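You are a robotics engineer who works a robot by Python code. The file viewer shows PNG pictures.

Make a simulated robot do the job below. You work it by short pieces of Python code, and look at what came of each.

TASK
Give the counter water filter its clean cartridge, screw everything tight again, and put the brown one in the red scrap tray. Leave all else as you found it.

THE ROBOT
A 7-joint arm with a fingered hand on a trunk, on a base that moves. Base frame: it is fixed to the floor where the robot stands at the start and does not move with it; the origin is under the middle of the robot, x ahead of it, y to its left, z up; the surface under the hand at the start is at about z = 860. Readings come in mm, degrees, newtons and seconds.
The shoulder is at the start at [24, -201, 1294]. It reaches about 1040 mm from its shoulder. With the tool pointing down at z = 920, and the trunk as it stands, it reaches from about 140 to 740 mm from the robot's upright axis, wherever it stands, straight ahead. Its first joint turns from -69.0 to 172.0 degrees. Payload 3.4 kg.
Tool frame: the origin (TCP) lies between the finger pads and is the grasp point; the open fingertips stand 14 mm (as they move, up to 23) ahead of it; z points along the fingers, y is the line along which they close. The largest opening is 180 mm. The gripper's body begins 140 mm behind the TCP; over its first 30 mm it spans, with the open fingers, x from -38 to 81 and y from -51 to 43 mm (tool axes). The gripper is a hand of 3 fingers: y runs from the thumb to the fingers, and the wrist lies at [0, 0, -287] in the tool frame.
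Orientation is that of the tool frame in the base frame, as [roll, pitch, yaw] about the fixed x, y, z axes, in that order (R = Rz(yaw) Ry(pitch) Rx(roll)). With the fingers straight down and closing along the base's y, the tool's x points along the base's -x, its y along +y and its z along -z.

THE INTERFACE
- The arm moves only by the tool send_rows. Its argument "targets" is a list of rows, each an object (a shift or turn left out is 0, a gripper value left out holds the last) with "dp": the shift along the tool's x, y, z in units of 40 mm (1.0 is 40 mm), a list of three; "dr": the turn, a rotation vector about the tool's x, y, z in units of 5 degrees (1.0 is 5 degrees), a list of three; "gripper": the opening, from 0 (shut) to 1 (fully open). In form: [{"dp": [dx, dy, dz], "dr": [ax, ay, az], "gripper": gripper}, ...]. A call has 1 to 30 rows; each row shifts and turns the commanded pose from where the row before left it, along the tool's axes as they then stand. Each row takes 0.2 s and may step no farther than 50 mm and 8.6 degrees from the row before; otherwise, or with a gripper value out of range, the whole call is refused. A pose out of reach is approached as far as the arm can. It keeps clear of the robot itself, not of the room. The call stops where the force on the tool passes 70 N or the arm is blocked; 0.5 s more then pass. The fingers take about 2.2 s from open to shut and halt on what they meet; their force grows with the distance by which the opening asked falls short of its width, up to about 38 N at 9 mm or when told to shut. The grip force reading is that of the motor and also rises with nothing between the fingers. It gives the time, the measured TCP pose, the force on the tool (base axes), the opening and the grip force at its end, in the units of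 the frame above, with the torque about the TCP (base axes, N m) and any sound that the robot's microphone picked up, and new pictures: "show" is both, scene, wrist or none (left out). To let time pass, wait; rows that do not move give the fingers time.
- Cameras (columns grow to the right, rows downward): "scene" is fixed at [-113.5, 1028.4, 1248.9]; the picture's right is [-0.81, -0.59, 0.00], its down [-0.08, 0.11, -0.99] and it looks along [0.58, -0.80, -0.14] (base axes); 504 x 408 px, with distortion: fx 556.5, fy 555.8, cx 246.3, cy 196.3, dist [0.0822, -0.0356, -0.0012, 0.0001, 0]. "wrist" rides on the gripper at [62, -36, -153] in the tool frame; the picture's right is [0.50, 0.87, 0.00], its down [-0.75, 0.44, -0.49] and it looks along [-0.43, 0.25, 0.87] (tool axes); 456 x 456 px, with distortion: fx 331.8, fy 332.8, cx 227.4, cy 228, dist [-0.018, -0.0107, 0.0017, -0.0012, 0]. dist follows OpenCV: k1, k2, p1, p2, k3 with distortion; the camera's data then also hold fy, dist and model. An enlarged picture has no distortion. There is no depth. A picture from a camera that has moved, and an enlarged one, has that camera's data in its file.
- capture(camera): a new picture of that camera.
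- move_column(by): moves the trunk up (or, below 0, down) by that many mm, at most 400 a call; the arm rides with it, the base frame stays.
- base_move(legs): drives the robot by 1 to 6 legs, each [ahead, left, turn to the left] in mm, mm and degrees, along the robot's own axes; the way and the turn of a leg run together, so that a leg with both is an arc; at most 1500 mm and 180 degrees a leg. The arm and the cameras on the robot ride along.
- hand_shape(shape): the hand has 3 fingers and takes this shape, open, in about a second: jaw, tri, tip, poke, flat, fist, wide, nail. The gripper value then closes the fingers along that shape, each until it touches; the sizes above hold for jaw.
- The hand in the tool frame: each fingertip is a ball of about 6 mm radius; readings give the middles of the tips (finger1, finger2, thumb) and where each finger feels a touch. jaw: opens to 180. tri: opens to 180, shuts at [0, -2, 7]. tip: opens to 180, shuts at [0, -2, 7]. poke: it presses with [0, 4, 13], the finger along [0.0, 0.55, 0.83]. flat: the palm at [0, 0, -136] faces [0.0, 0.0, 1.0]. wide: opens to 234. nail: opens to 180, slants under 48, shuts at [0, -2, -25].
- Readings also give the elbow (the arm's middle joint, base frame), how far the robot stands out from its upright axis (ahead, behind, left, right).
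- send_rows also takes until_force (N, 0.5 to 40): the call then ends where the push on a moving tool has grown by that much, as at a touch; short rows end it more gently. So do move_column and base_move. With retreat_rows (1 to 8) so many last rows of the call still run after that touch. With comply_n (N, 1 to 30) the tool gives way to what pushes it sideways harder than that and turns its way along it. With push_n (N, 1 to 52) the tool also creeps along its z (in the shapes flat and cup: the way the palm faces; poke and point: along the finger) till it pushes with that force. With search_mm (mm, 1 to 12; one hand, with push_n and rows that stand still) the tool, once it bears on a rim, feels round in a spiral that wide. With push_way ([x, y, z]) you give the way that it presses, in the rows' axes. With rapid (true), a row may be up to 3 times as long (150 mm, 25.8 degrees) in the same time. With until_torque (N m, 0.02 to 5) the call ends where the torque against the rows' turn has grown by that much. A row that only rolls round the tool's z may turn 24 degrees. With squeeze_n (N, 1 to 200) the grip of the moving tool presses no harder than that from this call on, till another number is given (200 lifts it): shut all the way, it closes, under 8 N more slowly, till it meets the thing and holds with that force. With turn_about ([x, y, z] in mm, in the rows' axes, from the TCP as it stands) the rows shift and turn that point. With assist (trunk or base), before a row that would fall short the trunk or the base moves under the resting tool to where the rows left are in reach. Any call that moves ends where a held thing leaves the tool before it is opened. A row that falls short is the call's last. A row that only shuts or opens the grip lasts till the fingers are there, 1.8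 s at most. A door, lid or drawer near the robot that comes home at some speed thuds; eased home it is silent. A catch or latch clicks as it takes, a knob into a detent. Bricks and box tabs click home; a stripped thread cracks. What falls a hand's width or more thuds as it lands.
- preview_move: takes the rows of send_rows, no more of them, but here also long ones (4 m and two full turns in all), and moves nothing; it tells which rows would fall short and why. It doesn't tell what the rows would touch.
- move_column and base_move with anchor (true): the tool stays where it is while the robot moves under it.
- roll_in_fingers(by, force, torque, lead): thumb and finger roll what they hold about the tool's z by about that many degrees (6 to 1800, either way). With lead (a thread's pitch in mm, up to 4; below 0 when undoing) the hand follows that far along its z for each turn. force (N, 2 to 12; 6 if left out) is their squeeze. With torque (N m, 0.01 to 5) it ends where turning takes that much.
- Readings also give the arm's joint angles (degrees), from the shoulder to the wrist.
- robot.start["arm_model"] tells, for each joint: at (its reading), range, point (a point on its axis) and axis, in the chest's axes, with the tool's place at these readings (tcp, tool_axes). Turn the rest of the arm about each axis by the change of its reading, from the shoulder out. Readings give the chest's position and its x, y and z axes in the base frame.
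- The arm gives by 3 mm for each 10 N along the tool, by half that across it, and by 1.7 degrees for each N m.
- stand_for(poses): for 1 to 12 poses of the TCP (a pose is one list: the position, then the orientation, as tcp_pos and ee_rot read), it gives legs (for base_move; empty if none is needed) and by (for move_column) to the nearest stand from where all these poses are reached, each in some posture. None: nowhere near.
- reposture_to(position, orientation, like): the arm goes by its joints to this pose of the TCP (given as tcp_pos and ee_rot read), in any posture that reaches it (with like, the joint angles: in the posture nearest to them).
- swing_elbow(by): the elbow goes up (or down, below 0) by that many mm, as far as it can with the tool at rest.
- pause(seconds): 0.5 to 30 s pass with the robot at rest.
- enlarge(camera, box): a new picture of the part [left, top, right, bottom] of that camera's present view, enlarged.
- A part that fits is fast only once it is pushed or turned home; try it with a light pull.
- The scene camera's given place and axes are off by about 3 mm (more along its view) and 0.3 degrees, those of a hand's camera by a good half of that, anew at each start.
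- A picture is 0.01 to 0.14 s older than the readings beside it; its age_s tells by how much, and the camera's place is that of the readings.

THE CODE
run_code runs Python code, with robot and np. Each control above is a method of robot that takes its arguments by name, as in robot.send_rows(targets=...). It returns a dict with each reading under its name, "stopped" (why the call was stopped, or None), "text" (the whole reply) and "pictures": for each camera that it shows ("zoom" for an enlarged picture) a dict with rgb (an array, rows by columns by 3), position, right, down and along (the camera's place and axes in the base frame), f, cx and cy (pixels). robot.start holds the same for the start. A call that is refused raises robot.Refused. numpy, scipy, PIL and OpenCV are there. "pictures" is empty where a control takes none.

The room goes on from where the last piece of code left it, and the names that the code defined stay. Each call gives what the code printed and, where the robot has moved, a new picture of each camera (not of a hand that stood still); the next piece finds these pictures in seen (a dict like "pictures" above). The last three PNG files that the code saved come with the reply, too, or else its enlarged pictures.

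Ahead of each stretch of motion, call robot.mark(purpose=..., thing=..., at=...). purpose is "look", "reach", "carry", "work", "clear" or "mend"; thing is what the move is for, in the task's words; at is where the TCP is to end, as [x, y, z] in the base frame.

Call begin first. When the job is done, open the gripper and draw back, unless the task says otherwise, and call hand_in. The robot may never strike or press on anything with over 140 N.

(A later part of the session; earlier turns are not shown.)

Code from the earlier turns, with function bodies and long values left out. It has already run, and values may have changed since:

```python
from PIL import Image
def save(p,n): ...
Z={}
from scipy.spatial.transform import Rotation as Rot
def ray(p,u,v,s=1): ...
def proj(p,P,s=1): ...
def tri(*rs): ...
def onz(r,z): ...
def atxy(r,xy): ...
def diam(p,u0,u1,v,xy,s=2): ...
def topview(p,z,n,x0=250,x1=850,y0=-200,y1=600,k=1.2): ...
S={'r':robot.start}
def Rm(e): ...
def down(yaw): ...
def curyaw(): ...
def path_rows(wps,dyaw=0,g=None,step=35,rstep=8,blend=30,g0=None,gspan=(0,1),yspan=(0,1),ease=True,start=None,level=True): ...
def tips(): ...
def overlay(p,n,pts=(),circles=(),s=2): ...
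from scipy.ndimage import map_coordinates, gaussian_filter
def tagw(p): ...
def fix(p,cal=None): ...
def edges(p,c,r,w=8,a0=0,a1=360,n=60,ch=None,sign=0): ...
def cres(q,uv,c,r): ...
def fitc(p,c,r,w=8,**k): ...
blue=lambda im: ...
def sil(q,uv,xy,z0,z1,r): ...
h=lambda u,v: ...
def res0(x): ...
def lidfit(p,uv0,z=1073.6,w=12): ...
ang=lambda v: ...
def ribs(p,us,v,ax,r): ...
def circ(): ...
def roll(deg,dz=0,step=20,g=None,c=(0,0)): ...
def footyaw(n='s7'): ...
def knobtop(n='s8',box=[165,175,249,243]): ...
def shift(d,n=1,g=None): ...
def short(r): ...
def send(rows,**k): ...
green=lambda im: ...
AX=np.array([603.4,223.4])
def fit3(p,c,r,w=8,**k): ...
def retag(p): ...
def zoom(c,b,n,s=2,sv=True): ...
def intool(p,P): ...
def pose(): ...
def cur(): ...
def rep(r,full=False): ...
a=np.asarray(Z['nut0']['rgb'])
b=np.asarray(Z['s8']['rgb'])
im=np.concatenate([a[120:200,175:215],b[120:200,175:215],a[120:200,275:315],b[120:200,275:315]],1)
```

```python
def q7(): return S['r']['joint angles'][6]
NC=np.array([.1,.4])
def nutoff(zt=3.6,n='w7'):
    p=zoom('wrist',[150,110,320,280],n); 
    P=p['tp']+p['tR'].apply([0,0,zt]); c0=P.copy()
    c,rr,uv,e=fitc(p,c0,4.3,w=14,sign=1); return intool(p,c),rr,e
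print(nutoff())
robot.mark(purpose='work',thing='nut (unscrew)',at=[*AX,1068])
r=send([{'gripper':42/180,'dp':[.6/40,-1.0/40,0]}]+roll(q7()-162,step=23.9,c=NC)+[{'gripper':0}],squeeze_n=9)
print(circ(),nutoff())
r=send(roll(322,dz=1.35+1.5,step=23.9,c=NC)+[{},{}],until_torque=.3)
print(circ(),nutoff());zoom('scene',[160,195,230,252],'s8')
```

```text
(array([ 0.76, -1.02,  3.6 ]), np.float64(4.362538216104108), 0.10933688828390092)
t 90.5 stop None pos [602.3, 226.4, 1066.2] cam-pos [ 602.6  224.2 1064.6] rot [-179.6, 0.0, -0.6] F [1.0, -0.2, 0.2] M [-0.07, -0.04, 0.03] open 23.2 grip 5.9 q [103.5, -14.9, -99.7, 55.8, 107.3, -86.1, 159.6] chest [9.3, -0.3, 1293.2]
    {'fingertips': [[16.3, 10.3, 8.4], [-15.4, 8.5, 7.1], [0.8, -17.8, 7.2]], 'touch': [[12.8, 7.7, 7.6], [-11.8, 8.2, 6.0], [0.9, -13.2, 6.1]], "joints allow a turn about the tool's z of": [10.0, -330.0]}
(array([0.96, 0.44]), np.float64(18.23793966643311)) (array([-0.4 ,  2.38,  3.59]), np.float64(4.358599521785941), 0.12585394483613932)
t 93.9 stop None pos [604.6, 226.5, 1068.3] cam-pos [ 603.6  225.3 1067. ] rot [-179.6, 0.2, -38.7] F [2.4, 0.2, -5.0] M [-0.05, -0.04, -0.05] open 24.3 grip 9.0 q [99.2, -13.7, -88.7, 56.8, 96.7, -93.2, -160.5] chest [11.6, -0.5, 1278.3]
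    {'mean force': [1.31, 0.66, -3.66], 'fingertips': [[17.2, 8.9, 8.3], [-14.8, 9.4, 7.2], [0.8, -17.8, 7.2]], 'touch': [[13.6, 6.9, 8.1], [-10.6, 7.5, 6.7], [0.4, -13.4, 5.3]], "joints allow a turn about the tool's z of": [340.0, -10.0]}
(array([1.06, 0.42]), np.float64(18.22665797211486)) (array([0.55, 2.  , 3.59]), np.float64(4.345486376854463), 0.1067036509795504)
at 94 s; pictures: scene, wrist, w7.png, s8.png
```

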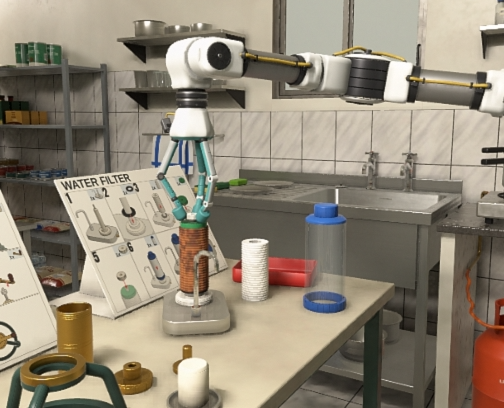

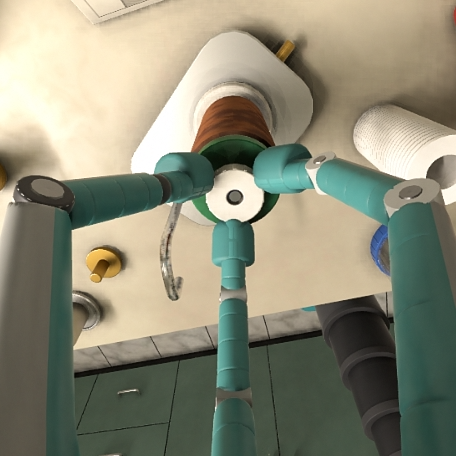

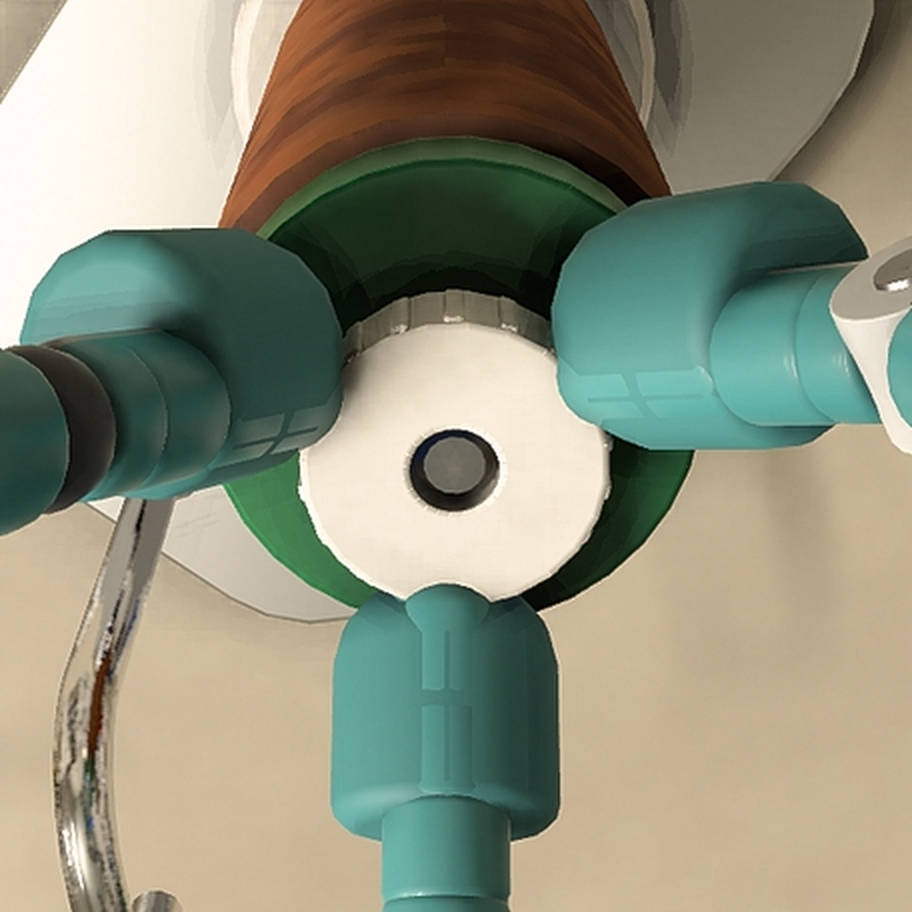

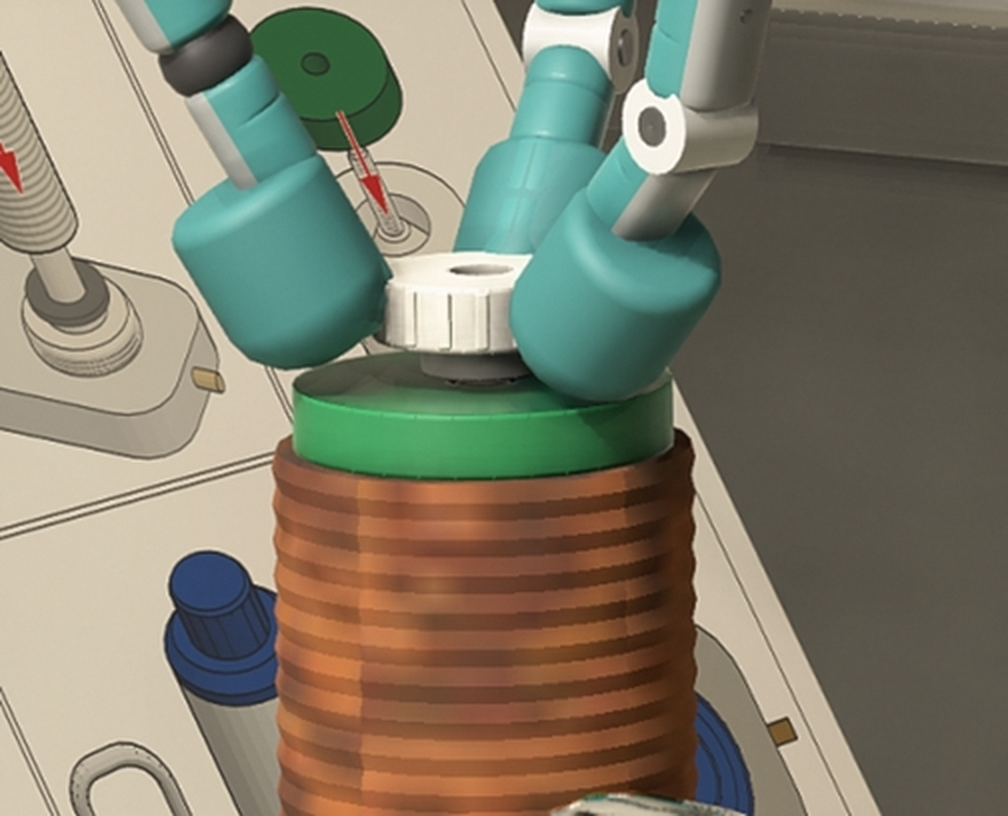

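```python
def nut_undo():
    r=send([{'gripper':42/180,'dp':[0,0,.8/40]}]+roll(q7()-162,dz=-.9,step=23.9,c=NC))
    o,rr,e=nutoff(); d=o[:2]-np.array([0,.6]); print('offset',d,rr,e)
    if e>.4 or np.linalg.norm(d)>4: return None
    r=send([{'dp':[d[0]/40,d[1]/40,0]},{'gripper':0}]+roll(322,dz=1.12+1.5,step=23.9,c=NC)+[{},{}],squeeze_n=9)
    print(circ(),nutoff());zoom('scene',[160,195,230,252],'s8'); return r
r=nut_undo()
```

```text
t 99.1 stop None pos [603.9, 224.6, 1067.0] cam-pos [ 603.2  225.3 1065.3] rot [-179.6, -0.2, -1.6] F [-0.4, 0.7, 0.5] M [-0.02, 0.01, -0.05] open 42.5 grip 0.0 q [111.3, -16.7, -109.4, 55.1, 120.3, -81.2, 157.6] chest [10.0, 0.0, 1277.4]
    {'fingertips': [[23.7, 13.8, 7.0], [-23.2, 14.3, 7.6], [-0.2, -27.3, 7.1]], "joints allow a turn about the tool's z of": [20.0, -330.0]}
offset [0.52 1.29] 4.36941003748969 0.10039700169111596
t 103.9 stop None pos [603.1, 225.6, 1067.8] cam-pos [ 603.   223.9 1068.5] rot [-179.9, 0.1, -39.5] F [-0.2, 2.1, -0.2] M [-0.02, 0.05, -0.03] open 25.2 grip 8.3 q [96.4, -13.7, -87.0, 56.8, 93.4, -94.0, -159.8] chest [8.6, 0.3, 1292.2]
    {'mean force': [0.91, 1.81, 0.11], 'fingertips': [[15.0, 10.2, 7.2], [-14.3, 9.2, 8.6], [-0.2, -18.1, 7.7]], 'touch': [[13.0, 8.1, 7.1], [-10.5, 6.5, 7.0], [0.7, -14.2, 6.8]], "joints allow a turn about the tool's z of": [340.0, -10.0]}
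(array([ 0.69, -0.35]), np.float64(17.774830451997264)) (array([0.1 , 0.97, 3.6 ]), np.float64(4.354069201499836), 0.07697559278670926)
at 104 s; pictures: scene, wrist, w7.png, s8.png
```

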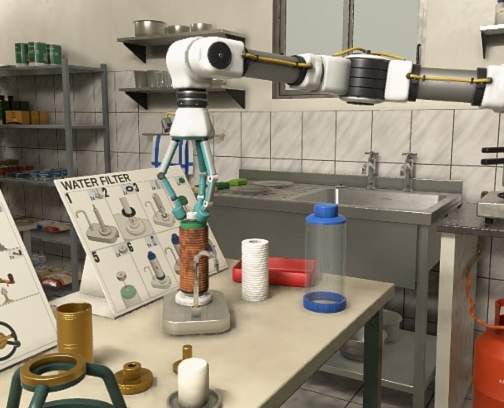

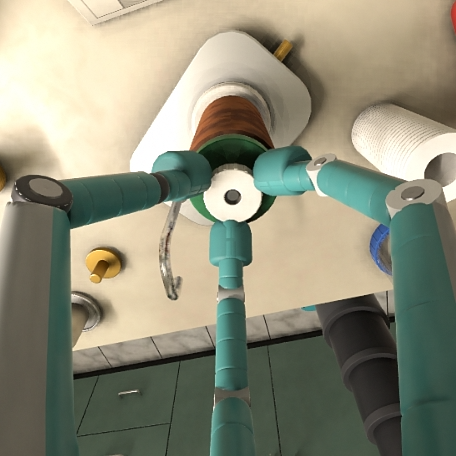

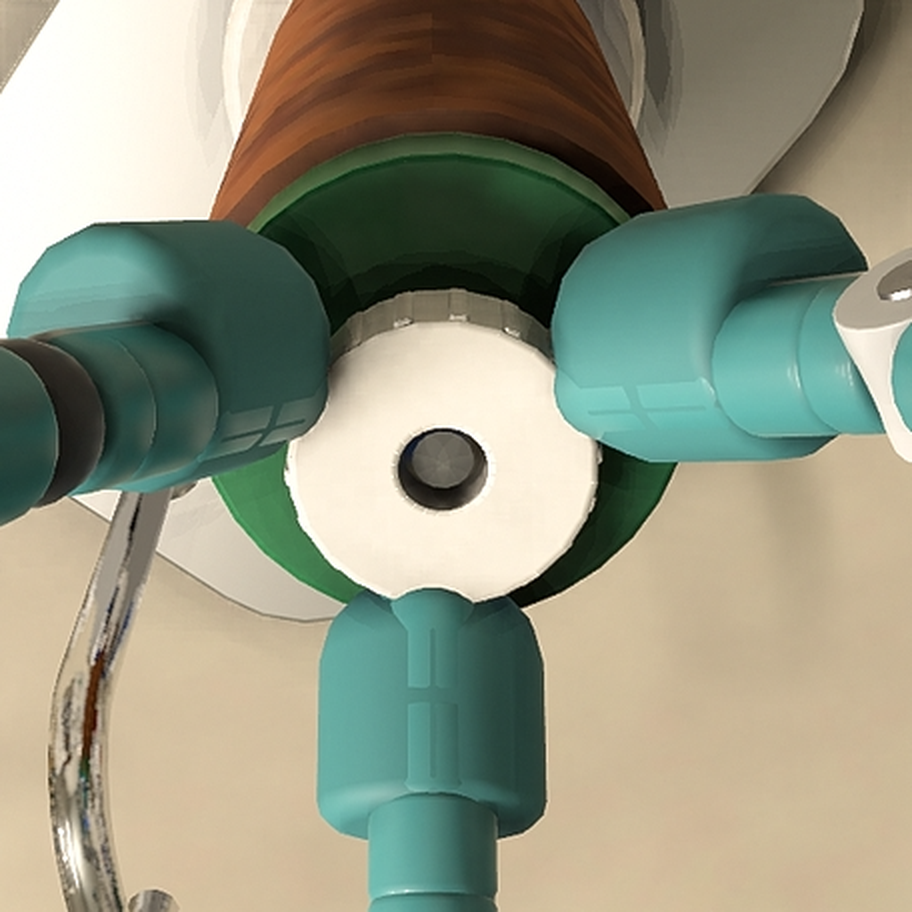

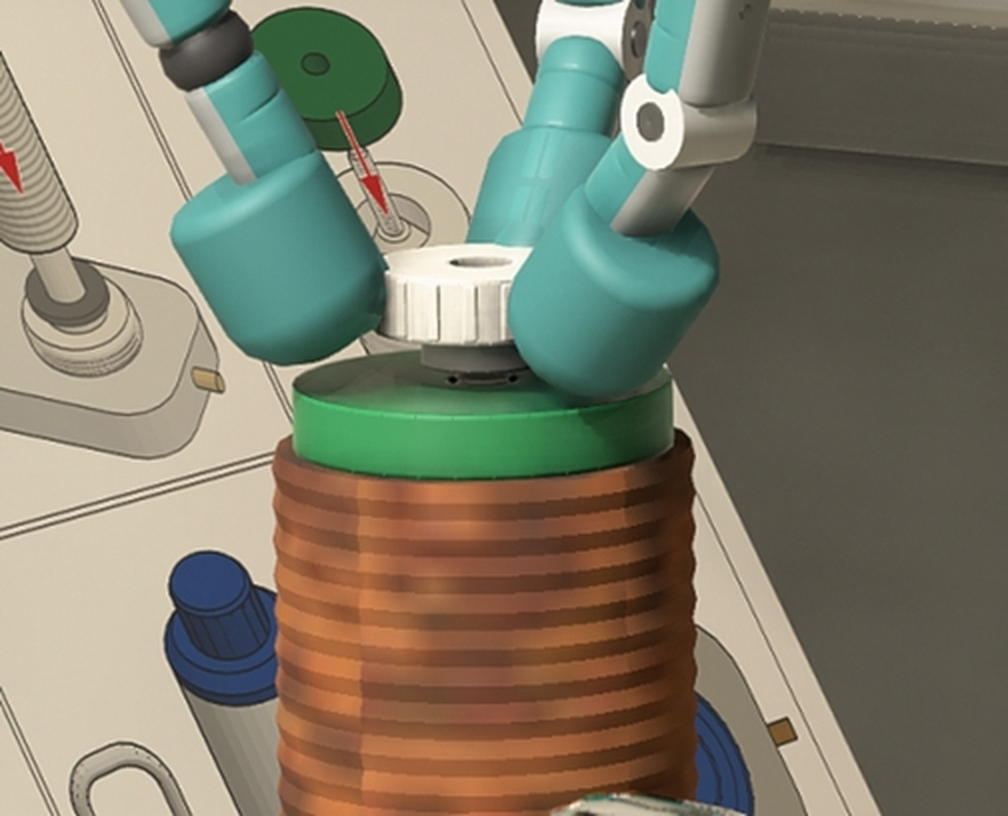

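```python
r=send(shift([0,0,3],3),until_force=3)
zoom('scene',[160,195,230,252],'s8')
```

```text
t 105.0 stop stopped in row 3: the force on the tool changed by as much as was asked; the commanded pose now lies on the row's line, as far along as the tool got pos [603.1, 225.7, 1067.9] cam-pos [ 602.9  224.  1068.6] rot [-179.9, 0.1, -39.6] F [0.7, 1.7, -1.6] M [0.02, 0.06, -0.01] open 24.7 grip 9.3 q [96.3, -13.7, -86.9, 56.9, 93.2, -94.0, -159.6] chest [8.8, 0.4, 1292.3]
    {'fingertips': [[15.0, 10.2, 7.2], [-14.3, 9.2, 8.6], [-0.2, -18.1, 7.7]], 'touch': [[12.5, 7.4, 7.6], [-11.2, 8.4, 7.3], [1.3, -14.2, 6.3]], "joints allow a turn about the tool's z of": [330.0, -10.0], 'stopped in row 3': "the force on the tool changed by as much as was asked; the commanded pose now lies on the row's line, as far along as the tool got"}
at 105 s; pictures: scene, wrist, s8.png
```

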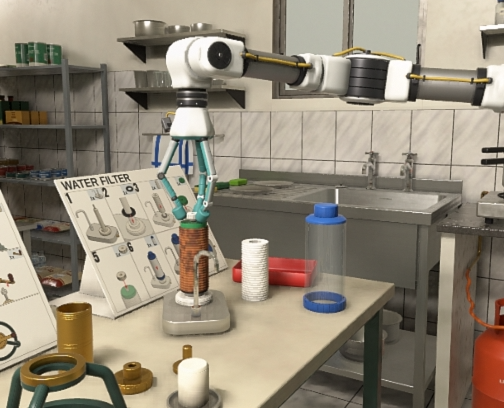

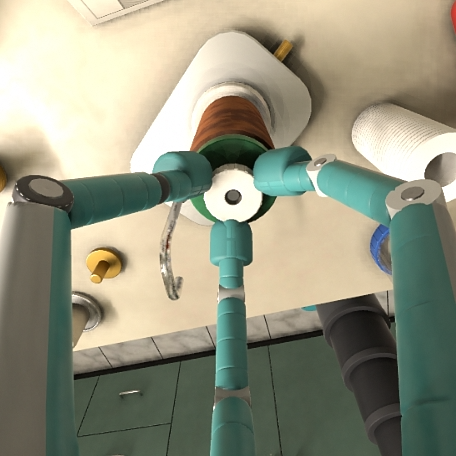

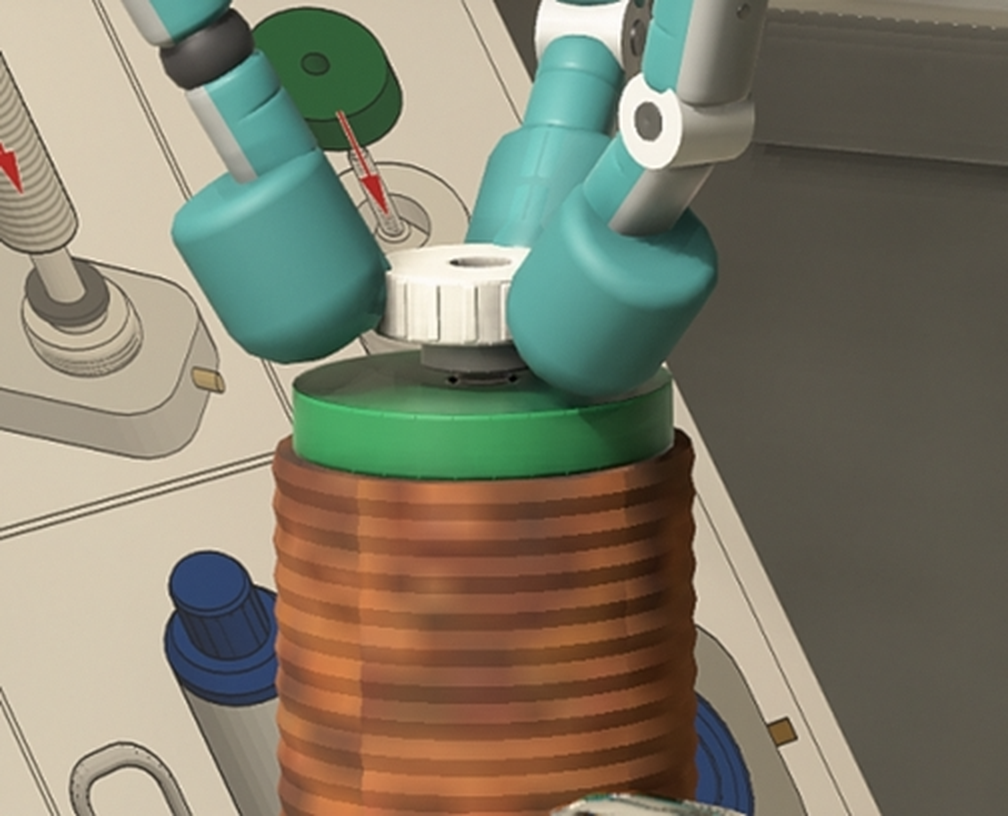

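```python
def nutz():
    p=zoom('scene',[160,195,230,252],'s8'); I=np.asarray(p['rgb']).astype(float)[...,0]
    g=gaussian_filter(I[40:200,232:246].mean(1),.6)
    white=np.where(g>225)[0]; top=white[0]
    v=40+top-(g[top]-(g[top]+g[top-4])/2)/(max(1,g[top]-g[top-2])/2)
    return atxy(ray(fix(p),240,v),AX)[2],v
print(nutz())
def nut_undo(back=1.0,up=3.2):
    r=send([{'gripper':42/180,'dp':[0,0,back/2/40]}]+roll(q7()-162,dz=-back/2,step=23.9,c=NC))
    o,rr,e=nutoff(); d=o[:2]-np.array([0,.6]); print('offset',d,rr,e)
    if e>.4 or np.linalg.norm(d)>4: return None
    r=send([{'dp':[d[0]/40,d[1]/40,0]},{'gripper':0}]+roll(322,dz=up,step=23.9,c=NC)+[{},{}],squeeze_n=9)
    print(circ(),nutoff(),nutz()); return r
r=nut_undo(back=.6)
```

```text
(np.float64(1067.1), np.float64(121.55554714034078))
t 109.6 stop None pos [602.6, 224.7, 1068.1] cam-pos [ 604.   225.4 1066.9] rot [-179.5, 0.1, -0.9] F [-0.2, -0.5, -0.4] M [-0.01, -0.01, -0.03] open 40.7 grip 0.1 q [87.8, -14.5, -77.9, 56.7, 80.7, -98.8, 161.0] chest [7.0, -0.3, 1315.4]
    {'fingertips': [[24.4, 14.1, 8.3], [-22.8, 12.7, 8.2], [0.2, -26.7, 7.5]], "joints allow a turn about the tool's z of": [10.0, -330.0]}
offset [-0.37  0.42] 4.3551723464218774 0.10387928471777538
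t 113.8 stop None pos [601.7, 224.7, 1070.6] cam-pos [ 601.9  224.3 1068.8] rot [-179.8, 0.2, -38.6] F [-1.7, 2.2, -3.1] M [0.01, 0.01, -0.04] open 24.7 grip 8.7 q [90.1, -14.0, -81.2, 57.2, 84.7, -97.0, -160.6] chest [6.5, 0.9, 1316.2]
    {'mean force': [-0.99, 2.54, -3.07], 'fingertips': [[17.1, 8.9, 7.9], [-14.2, 7.3, 6.8], [0.0, -17.7, 6.3]], 'touch': [[13.9, 8.1, 6.9], [-9.6, 7.3, 7.8], [0.6, -14.4, 6.9]], "joints allow a turn about the tool's z of": [330.0, -10.0]}
(array([ 1.87, -0.11]), np.float64(17.69367979122936)) (array([1.51, 0.53, 3.59]), np.float64(4.346586855207473), 0.13282750264123666) (np.float64(1068.1), np.float64(117.61276980284738))
at 114 s; pictures: scene, wrist, w7.png, s8.png
```

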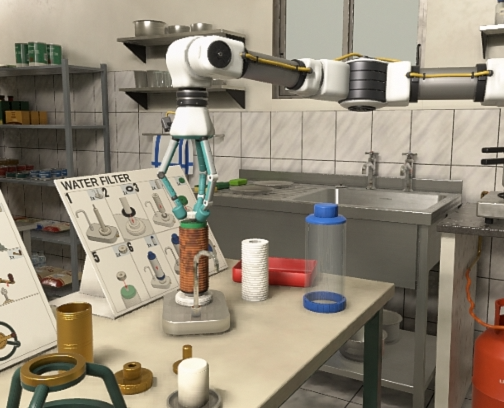

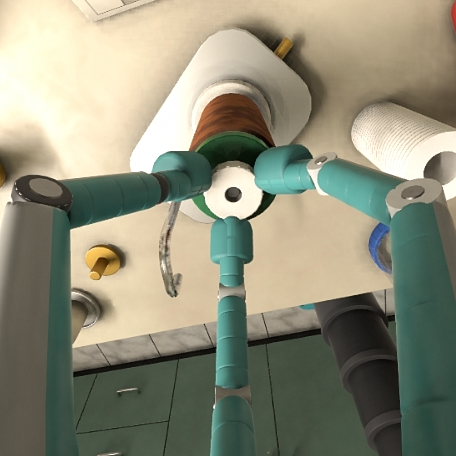

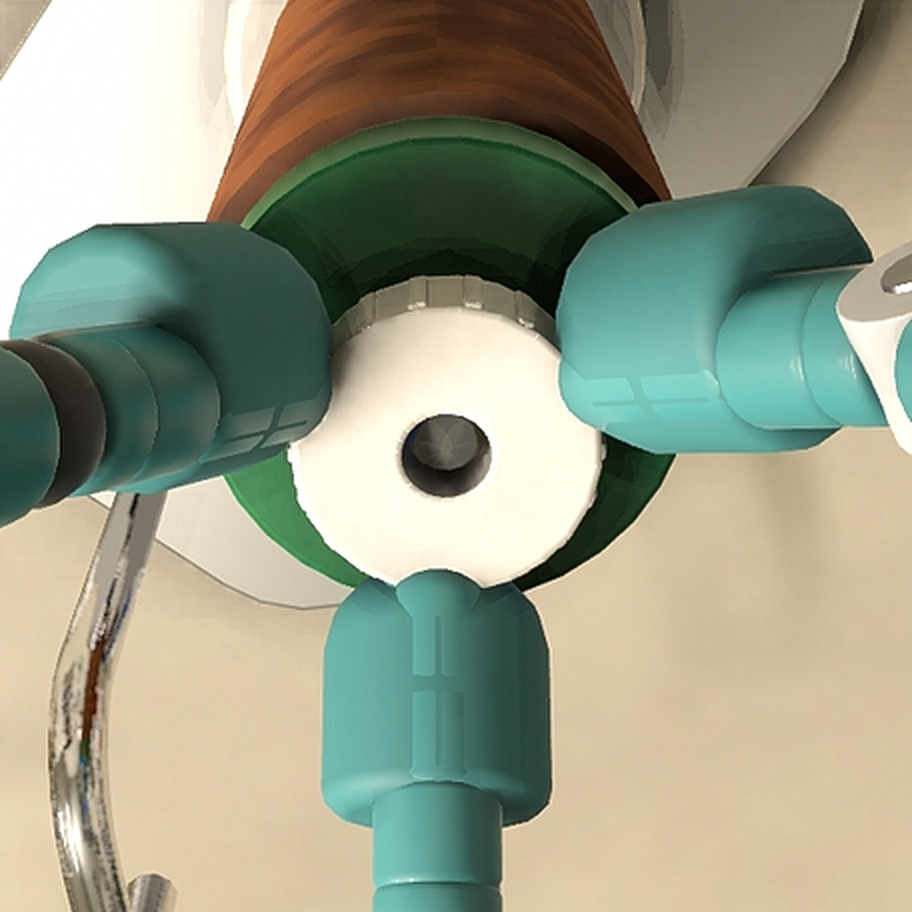

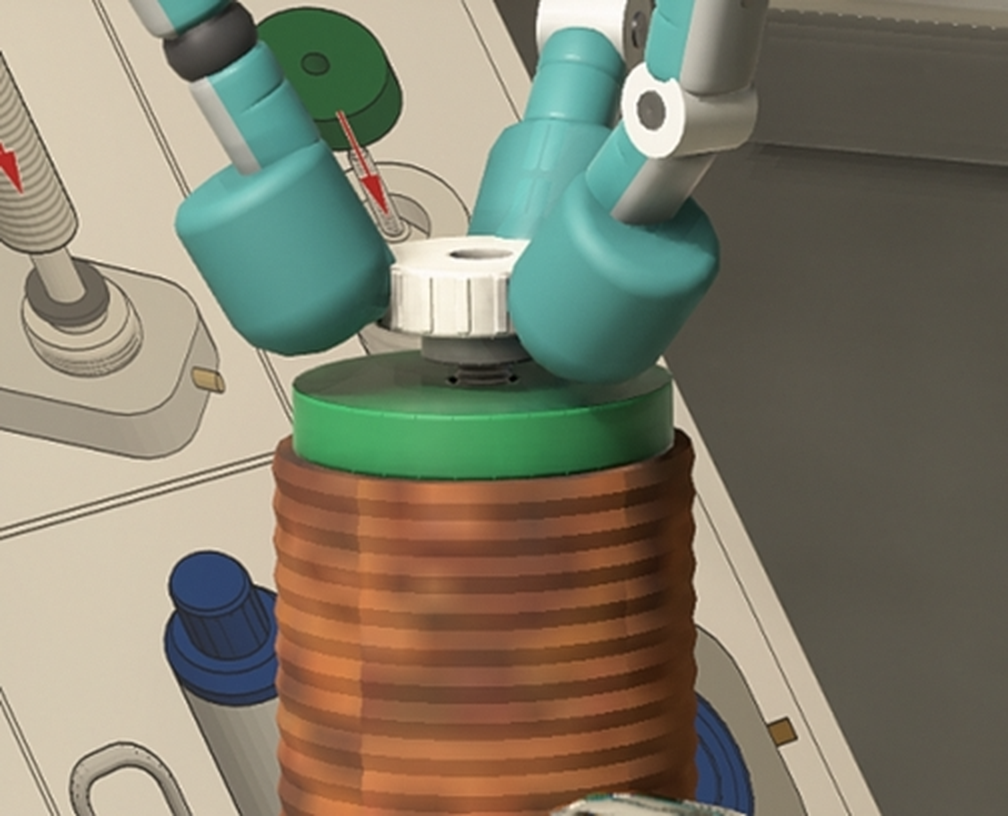

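```python
TURN=1146; zprev=nutz()[0]
for i in range(3):
    r=nut_undo(back=2.1)
    if r is None or r['bad']: break
    TURN+=322; z=nutz()[0]; print('TURN',TURN,'rise',z-zprev,'Fz',r['mean force'][2])
    if z-zprev>1.6 or z-zprev<.7 or r['mean force'][2]>-1: break
    zprev=z
```

```text
t 117.3 stop None pos [603.8, 224.0, 1068.4] cam-pos [ 602.9  223.9 1067.7] rot [-179.4, 0.0, -1.7] F [-0.2, -0.3, -0.6] M [-0.06, -0.04, 0.0] open 42.5 grip 0.0 q [86.9, -14.3, -77.2, 57.3, 79.5, -98.9, 162.0] chest [6.9, -1.5, 1320.6]
    {'fingertips': [[22.8, 14.3, 7.0], [-24.6, 14.2, 6.9], [-0.3, -28.2, 6.6]], "joints allow a turn about the tool's z of": [10.0, -330.0]}
offset [-0.17  0.26] 4.377130758624475 0.11563803920830656
t 121.6 stop None pos [601.8, 226.6, 1070.7] cam-pos [ 602.4  226.1 1070. ] rot [-179.6, 0.0, -39.2] F [-1.0, 1.4, -1.0] M [0.01, 0.0, -0.01] open 26.2 grip 9.5 q [91.6, -13.5, -84.3, 57.8, 87.7, -94.6, -159.5] chest [7.5, 0.8, 1316.4]
    {'mean force': [-0.96, 2.43, -2.07], 'fingertips': [[17.3, 10.1, 6.5], [-13.8, 8.3, 6.4], [0.8, -17.1, 5.7]], 'touch': [[14.0, 7.7, 7.1], [-10.1, 6.7, 6.9], [1.1, -13.3, 6.5]], "joints allow a turn about the tool's z of": [330.0, -10.0]}
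(array([2.25, 0.63]), np.float64(17.786214984778514)) (array([1.7 , 1.29, 3.59]), np.float64(4.370151679938041), 0.1349631433159162) (np.float64(1069.2), np.float64(113.72204824288173))
TURN 1468 rise 1.1000000000001364 Fz -2.07
t 125.1 stop None pos [602.4, 223.1, 1069.8] cam-pos [ 602.5  224.3 1069.5] rot [-179.5, -0.1, -0.9] F [0.1, 0.1, -0.1] M [-0.01, 0.01, 0.0] open 42.9 grip 0.1 q [87.7, -14.2, -77.5, 57.4, 80.5, -99.1, 161.4] chest [7.9, -0.0, 1316.0]
    {'fingertips': [[23.9, 14.2, 7.1], [-23.6, 14.2, 8.5], [-0.1, -26.6, 6.9]], "joints allow a turn about the tool's z of": [10.0, -330.0]}
offset [ 0.78 -0.62] 4.363440236229654 0.07788394126456719
t 129.6 stop None pos [602.8, 225.2, 1071.8] cam-pos [ 603.2  224.1 1071.7] rot [-179.7, 0.3, -38.7] F [0.1, 0.2, -0.8] M [-0.01, 0.02, 0.03] open 26.6 grip 6.6 q [90.1, -13.8, -83.2, 56.9, 86.0, -95.2, -160.8] chest [7.4, -0.5, 1326.7]
    {'mean force': [-0.1, 0.51, -0.27], 'fingertips': [[17.0, 9.3, 6.9], [-15.1, 8.5, 7.3], [-0.2, -17.1, 6.2]], 'touch': [[13.1, 7.3, 6.8], [-10.9, 8.1, 6.7], [0.4, -13.8, 6.1]], "joints allow a turn about the tool's z of": [330.0, -10.0]}
(array([1.15, 0.82]), np.float64(17.973504271270937)) (array([0.1 , 1.38, 3.59]), np.float64(4.400350328906584), 0.17248047714160647) (np.float64(1071.7), np.float64(104.85018032822384))
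TURN 1790 rise 2.5 Fz -0.27
at 130 s; pictures: scene, wrist, w7.png, s8.png
```

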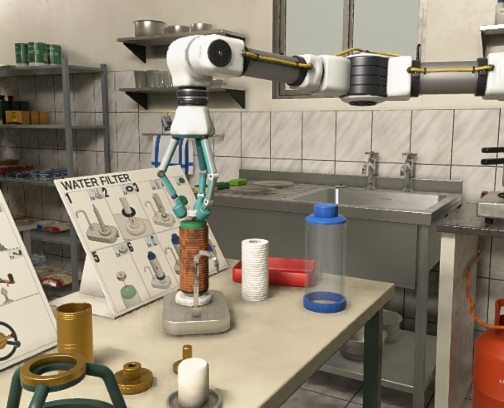

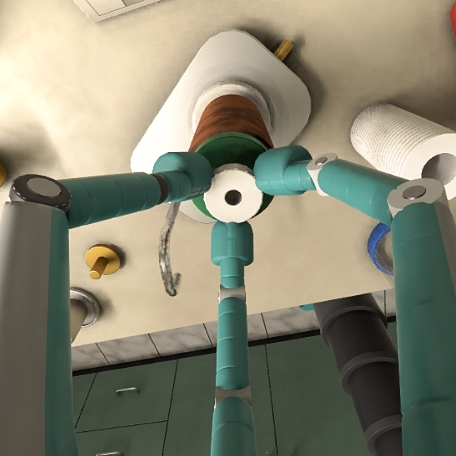

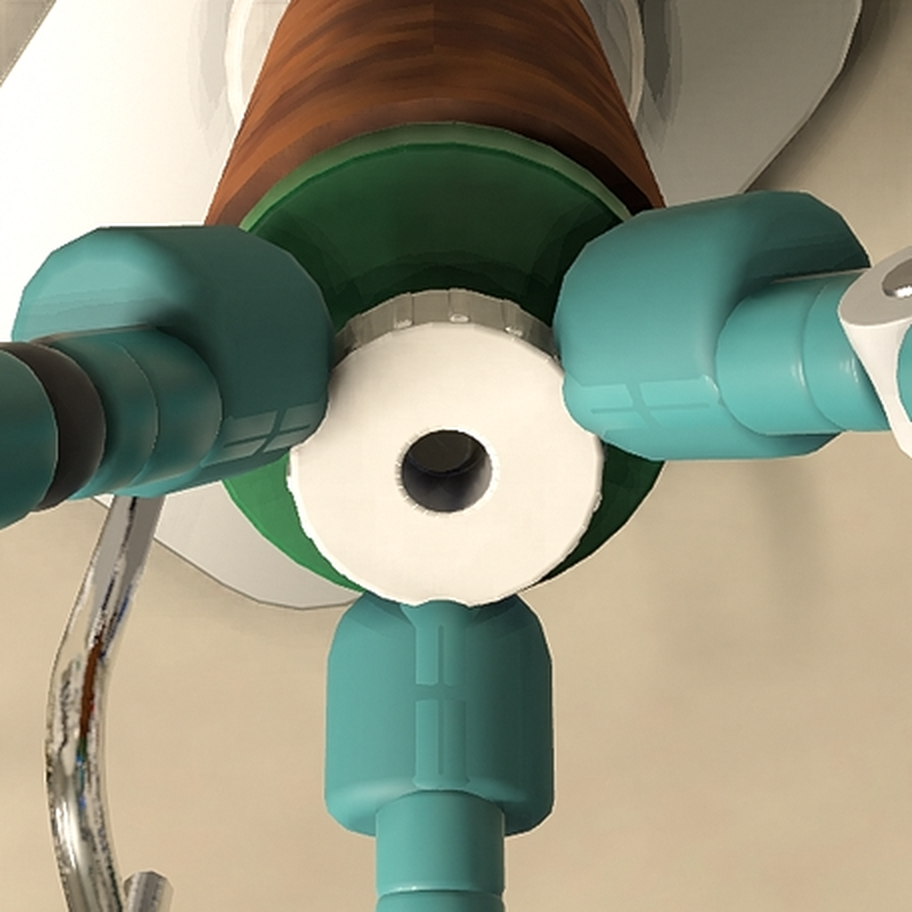

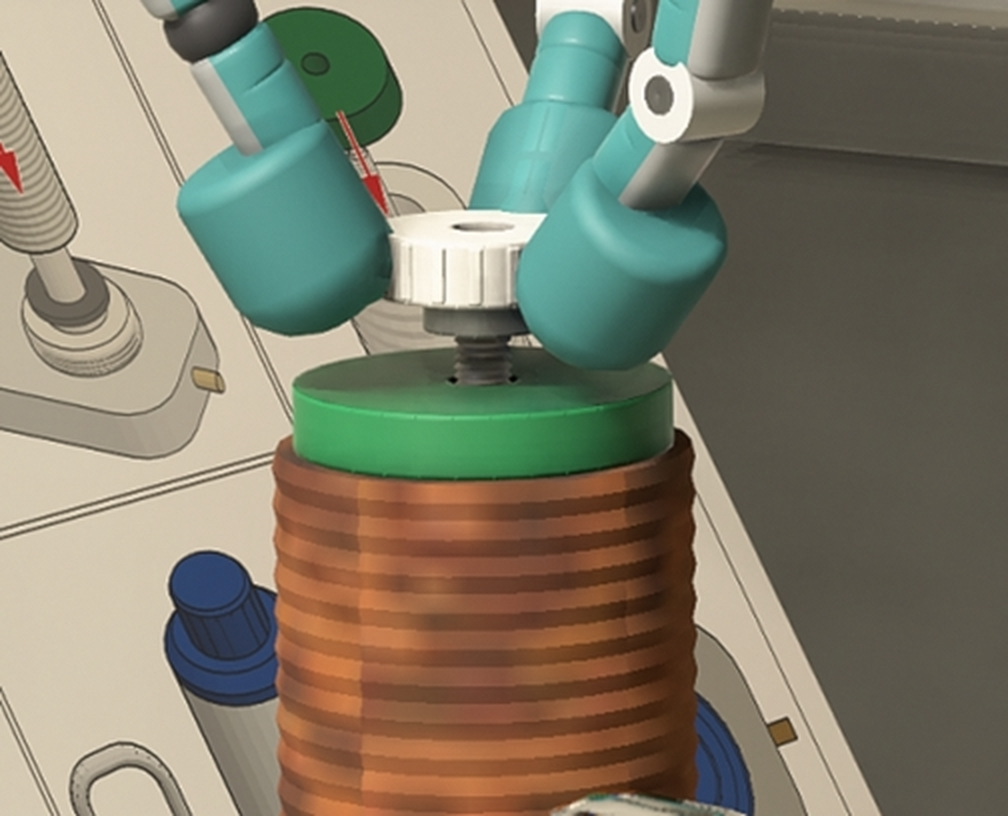

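```python
def cur():
    p,R=pose(); r=S['r']; return (p+np.array(r['tcp_pos']))/2, Rot.concatenate([R,Rm(r['ee_rot'])]).mean()
NS=np.array([440.,185.])
robot.mark(purpose='carry',thing='nut (to the counter)',at=[*NS,877])
p_,R_=cur()
rows=shift([0,0,12],2)+path_rows([[p_[0],p_[1],1110],[NS[0]+20,NS[1]+5,1080],[*NS,980],[*NS,886]],dyaw=-110,step=36,blend=40,start=(p_+[0,0,12],R_),yspan=(.03,.85))
r=send(rows)
if not r['bad']: r=send(shift([0,0,-14],9),until_force=2)
zoom('scene',[200,280,300,361],'s8');zoom('wrist',[150,110,320,280],'w7')
```

```text
t 134.1 stop None pos [440.3, 184.9, 886.6] cam-pos [439.7 182.9 887. ] rot [180.0, 0.1, -149.0] F [0.1, 0.5, -1.0] M [0.02, -0.01, -0.02] open 25.1 grip 6.0 q [71.8, 1.5, -93.7, 98.2, 70.6, -88.7, -23.5] chest [6.9, -2.0, 1318.9]
    {'fingertips': [[16.5, 10.4, 6.8], [-15.1, 8.5, 7.3], [-0.6, -17.5, 6.8]], 'touch': [[12.9, 8.2, 7.3], [-10.6, 8.5, 7.0], [1.1, -13.9, 7.3]], "joints allow a turn about the tool's z of": [210.0, -150.0]}
t 136.3 stop stopped in row 9: the force on the tool changed by as much as was asked; the commanded pose now lies on the row's line, as far along as the tool got pos [440.6, 184.5, 875.4] cam-pos [439.8 184.  874.7] rot [180.0, 0.2, -149.0] F [-1.1, 0.6, -0.2] M [0.0, 0.01, 0.03] open 27.1 grip 7.5 q [71.0, 1.4, -94.4, 97.4, 69.7, -87.9, -23.9] chest [6.6, -2.0, 1318.9]
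    {'fingertips': [[15.4, 10.4, 5.4], [-15.1, 8.5, 7.3], [-0.7, -18.2, 6.4]], 'touch': [[12.7, 8.0, 5.9], [-11.2, 8.1, 6.9], [0.7, -13.5, 5.3]], "joints allow a turn about the tool's z of": [210.0, -150.0], 'stopped in row 9': "the force on the tool changed by as much as was asked; the commanded pose now lies on the row's line, as far along as the tool got"}
at 136 s; pictures: scene, wrist, s8.png, w7.png
```

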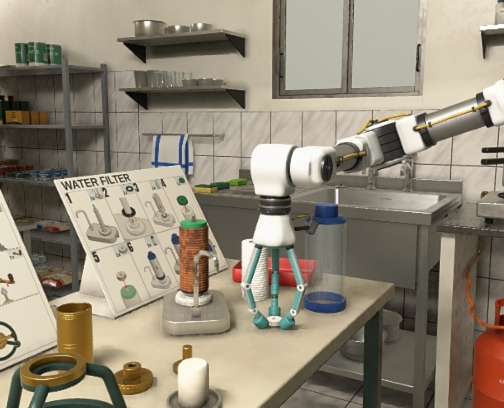

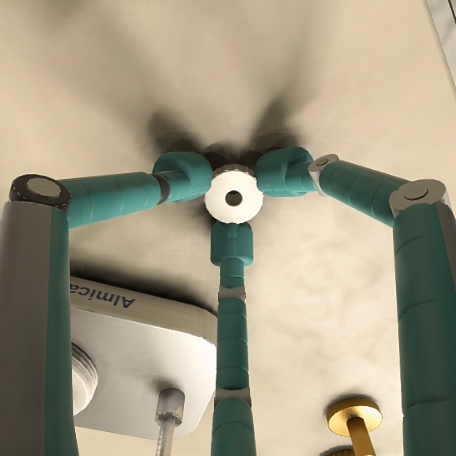

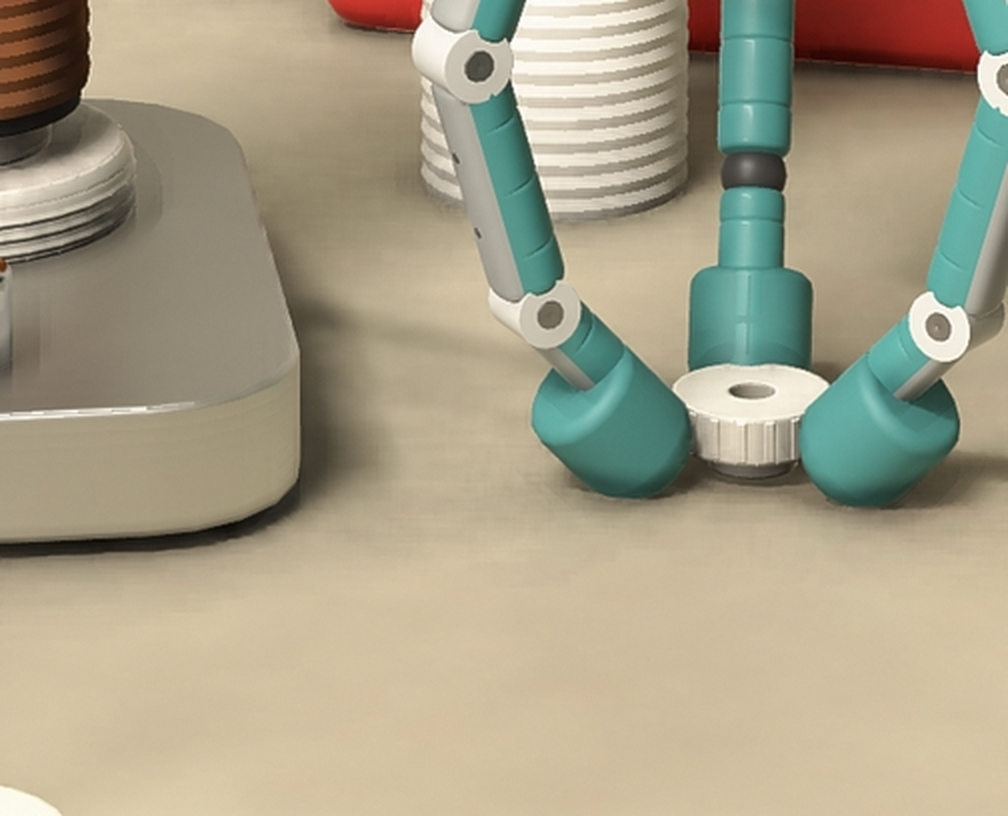

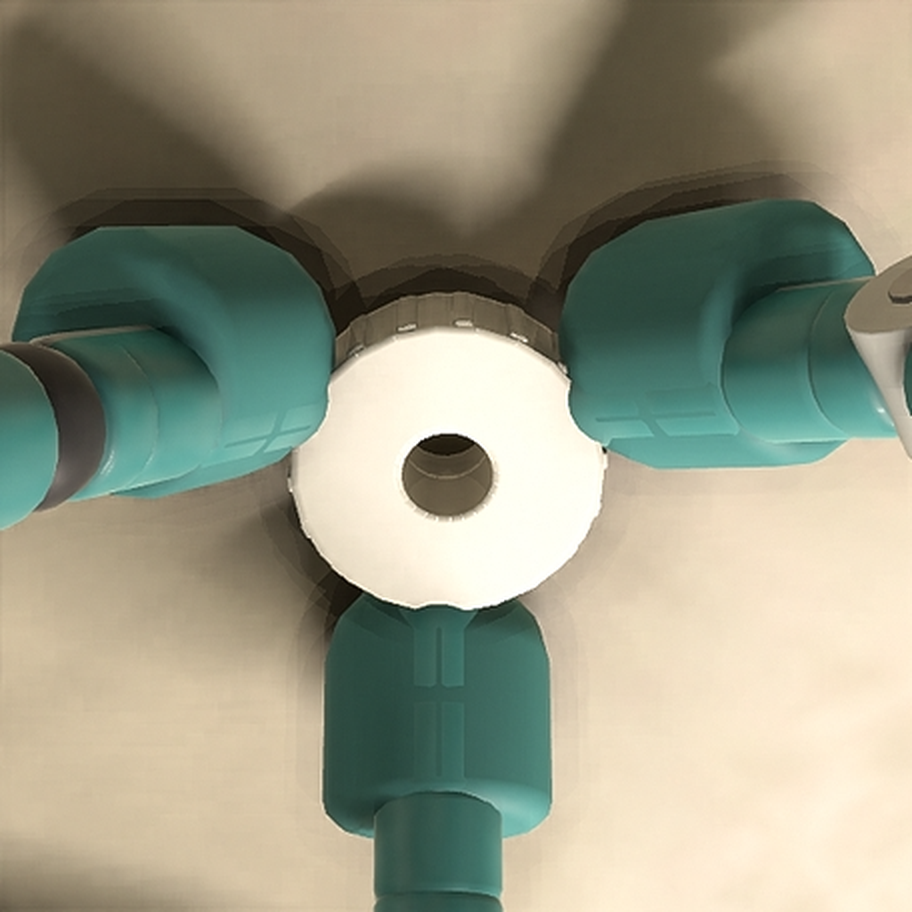

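```python
robot.mark(purpose='clear',thing='nut',at=[*NS,920])
r=send([{'gripper':46/180}])
robot.mark(purpose='reach',thing='green cap',at=[*AX,1052])
p_,R_=cur()
r=send(path_rows([[p_[0],p_[1],990],[500,200,1105],[*AX,1112],[*AX,1078]],dyaw=-109,g=76,g0=46,gspan=(.15,.6),step=36,blend=45,yspan=(.12,.95)))
zoom('wrist',[150,110,320,280],'w7');zoom('scene',[150,180,240,253],'s8');zoom('scene',[245,295,305,344],'s9')
```

```text
t 137.9 stop None pos [440.7, 184.5, 875.3] cam-pos [439.9 184.  874.6] rot [180.0, 0.2, -149.0] F [-0.2, 0.4, 0.1] M [0.01, -0.02, 0.04] open 45.7 grip 0.1 q [71.0, 1.4, -94.4, 97.4, 69.7, -87.9, -23.9] chest [6.8, -2.0, 1318.9]
    {'mean force': [0.09, -0.05, 0.26], 'fingertips': [[25.2, 15.0, 6.7], [-25.1, 15.2, 8.0], [-0.1, -29.2, 7.0]], "joints allow a turn about the tool's z of": [210.0, -150.0]}
t 141.9 stop None pos [602.8, 225.0, 1077.7] cam-pos [ 602.4  225.6 1077.3] rot [-179.6, 0.1, 101.9] F [-0.7, 0.2, 0.4] M [0.02, 0.02, -0.01] open 75.5 grip 0.1 q [89.6, -15.0, -80.9, 55.2, 84.0, -97.5, 57.9] chest [7.4, -0.4, 1326.7]
    {'fingertips': [[37.6, 21.4, 7.6], [-37.8, 23.1, 6.6], [-0.2, -43.6, 6.4]], "joints allow a turn about the tool's z of": [110.0, -230.0]}
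at 142 s; pictures: scene, wrist, w7.png, s8.png, s9.png
```

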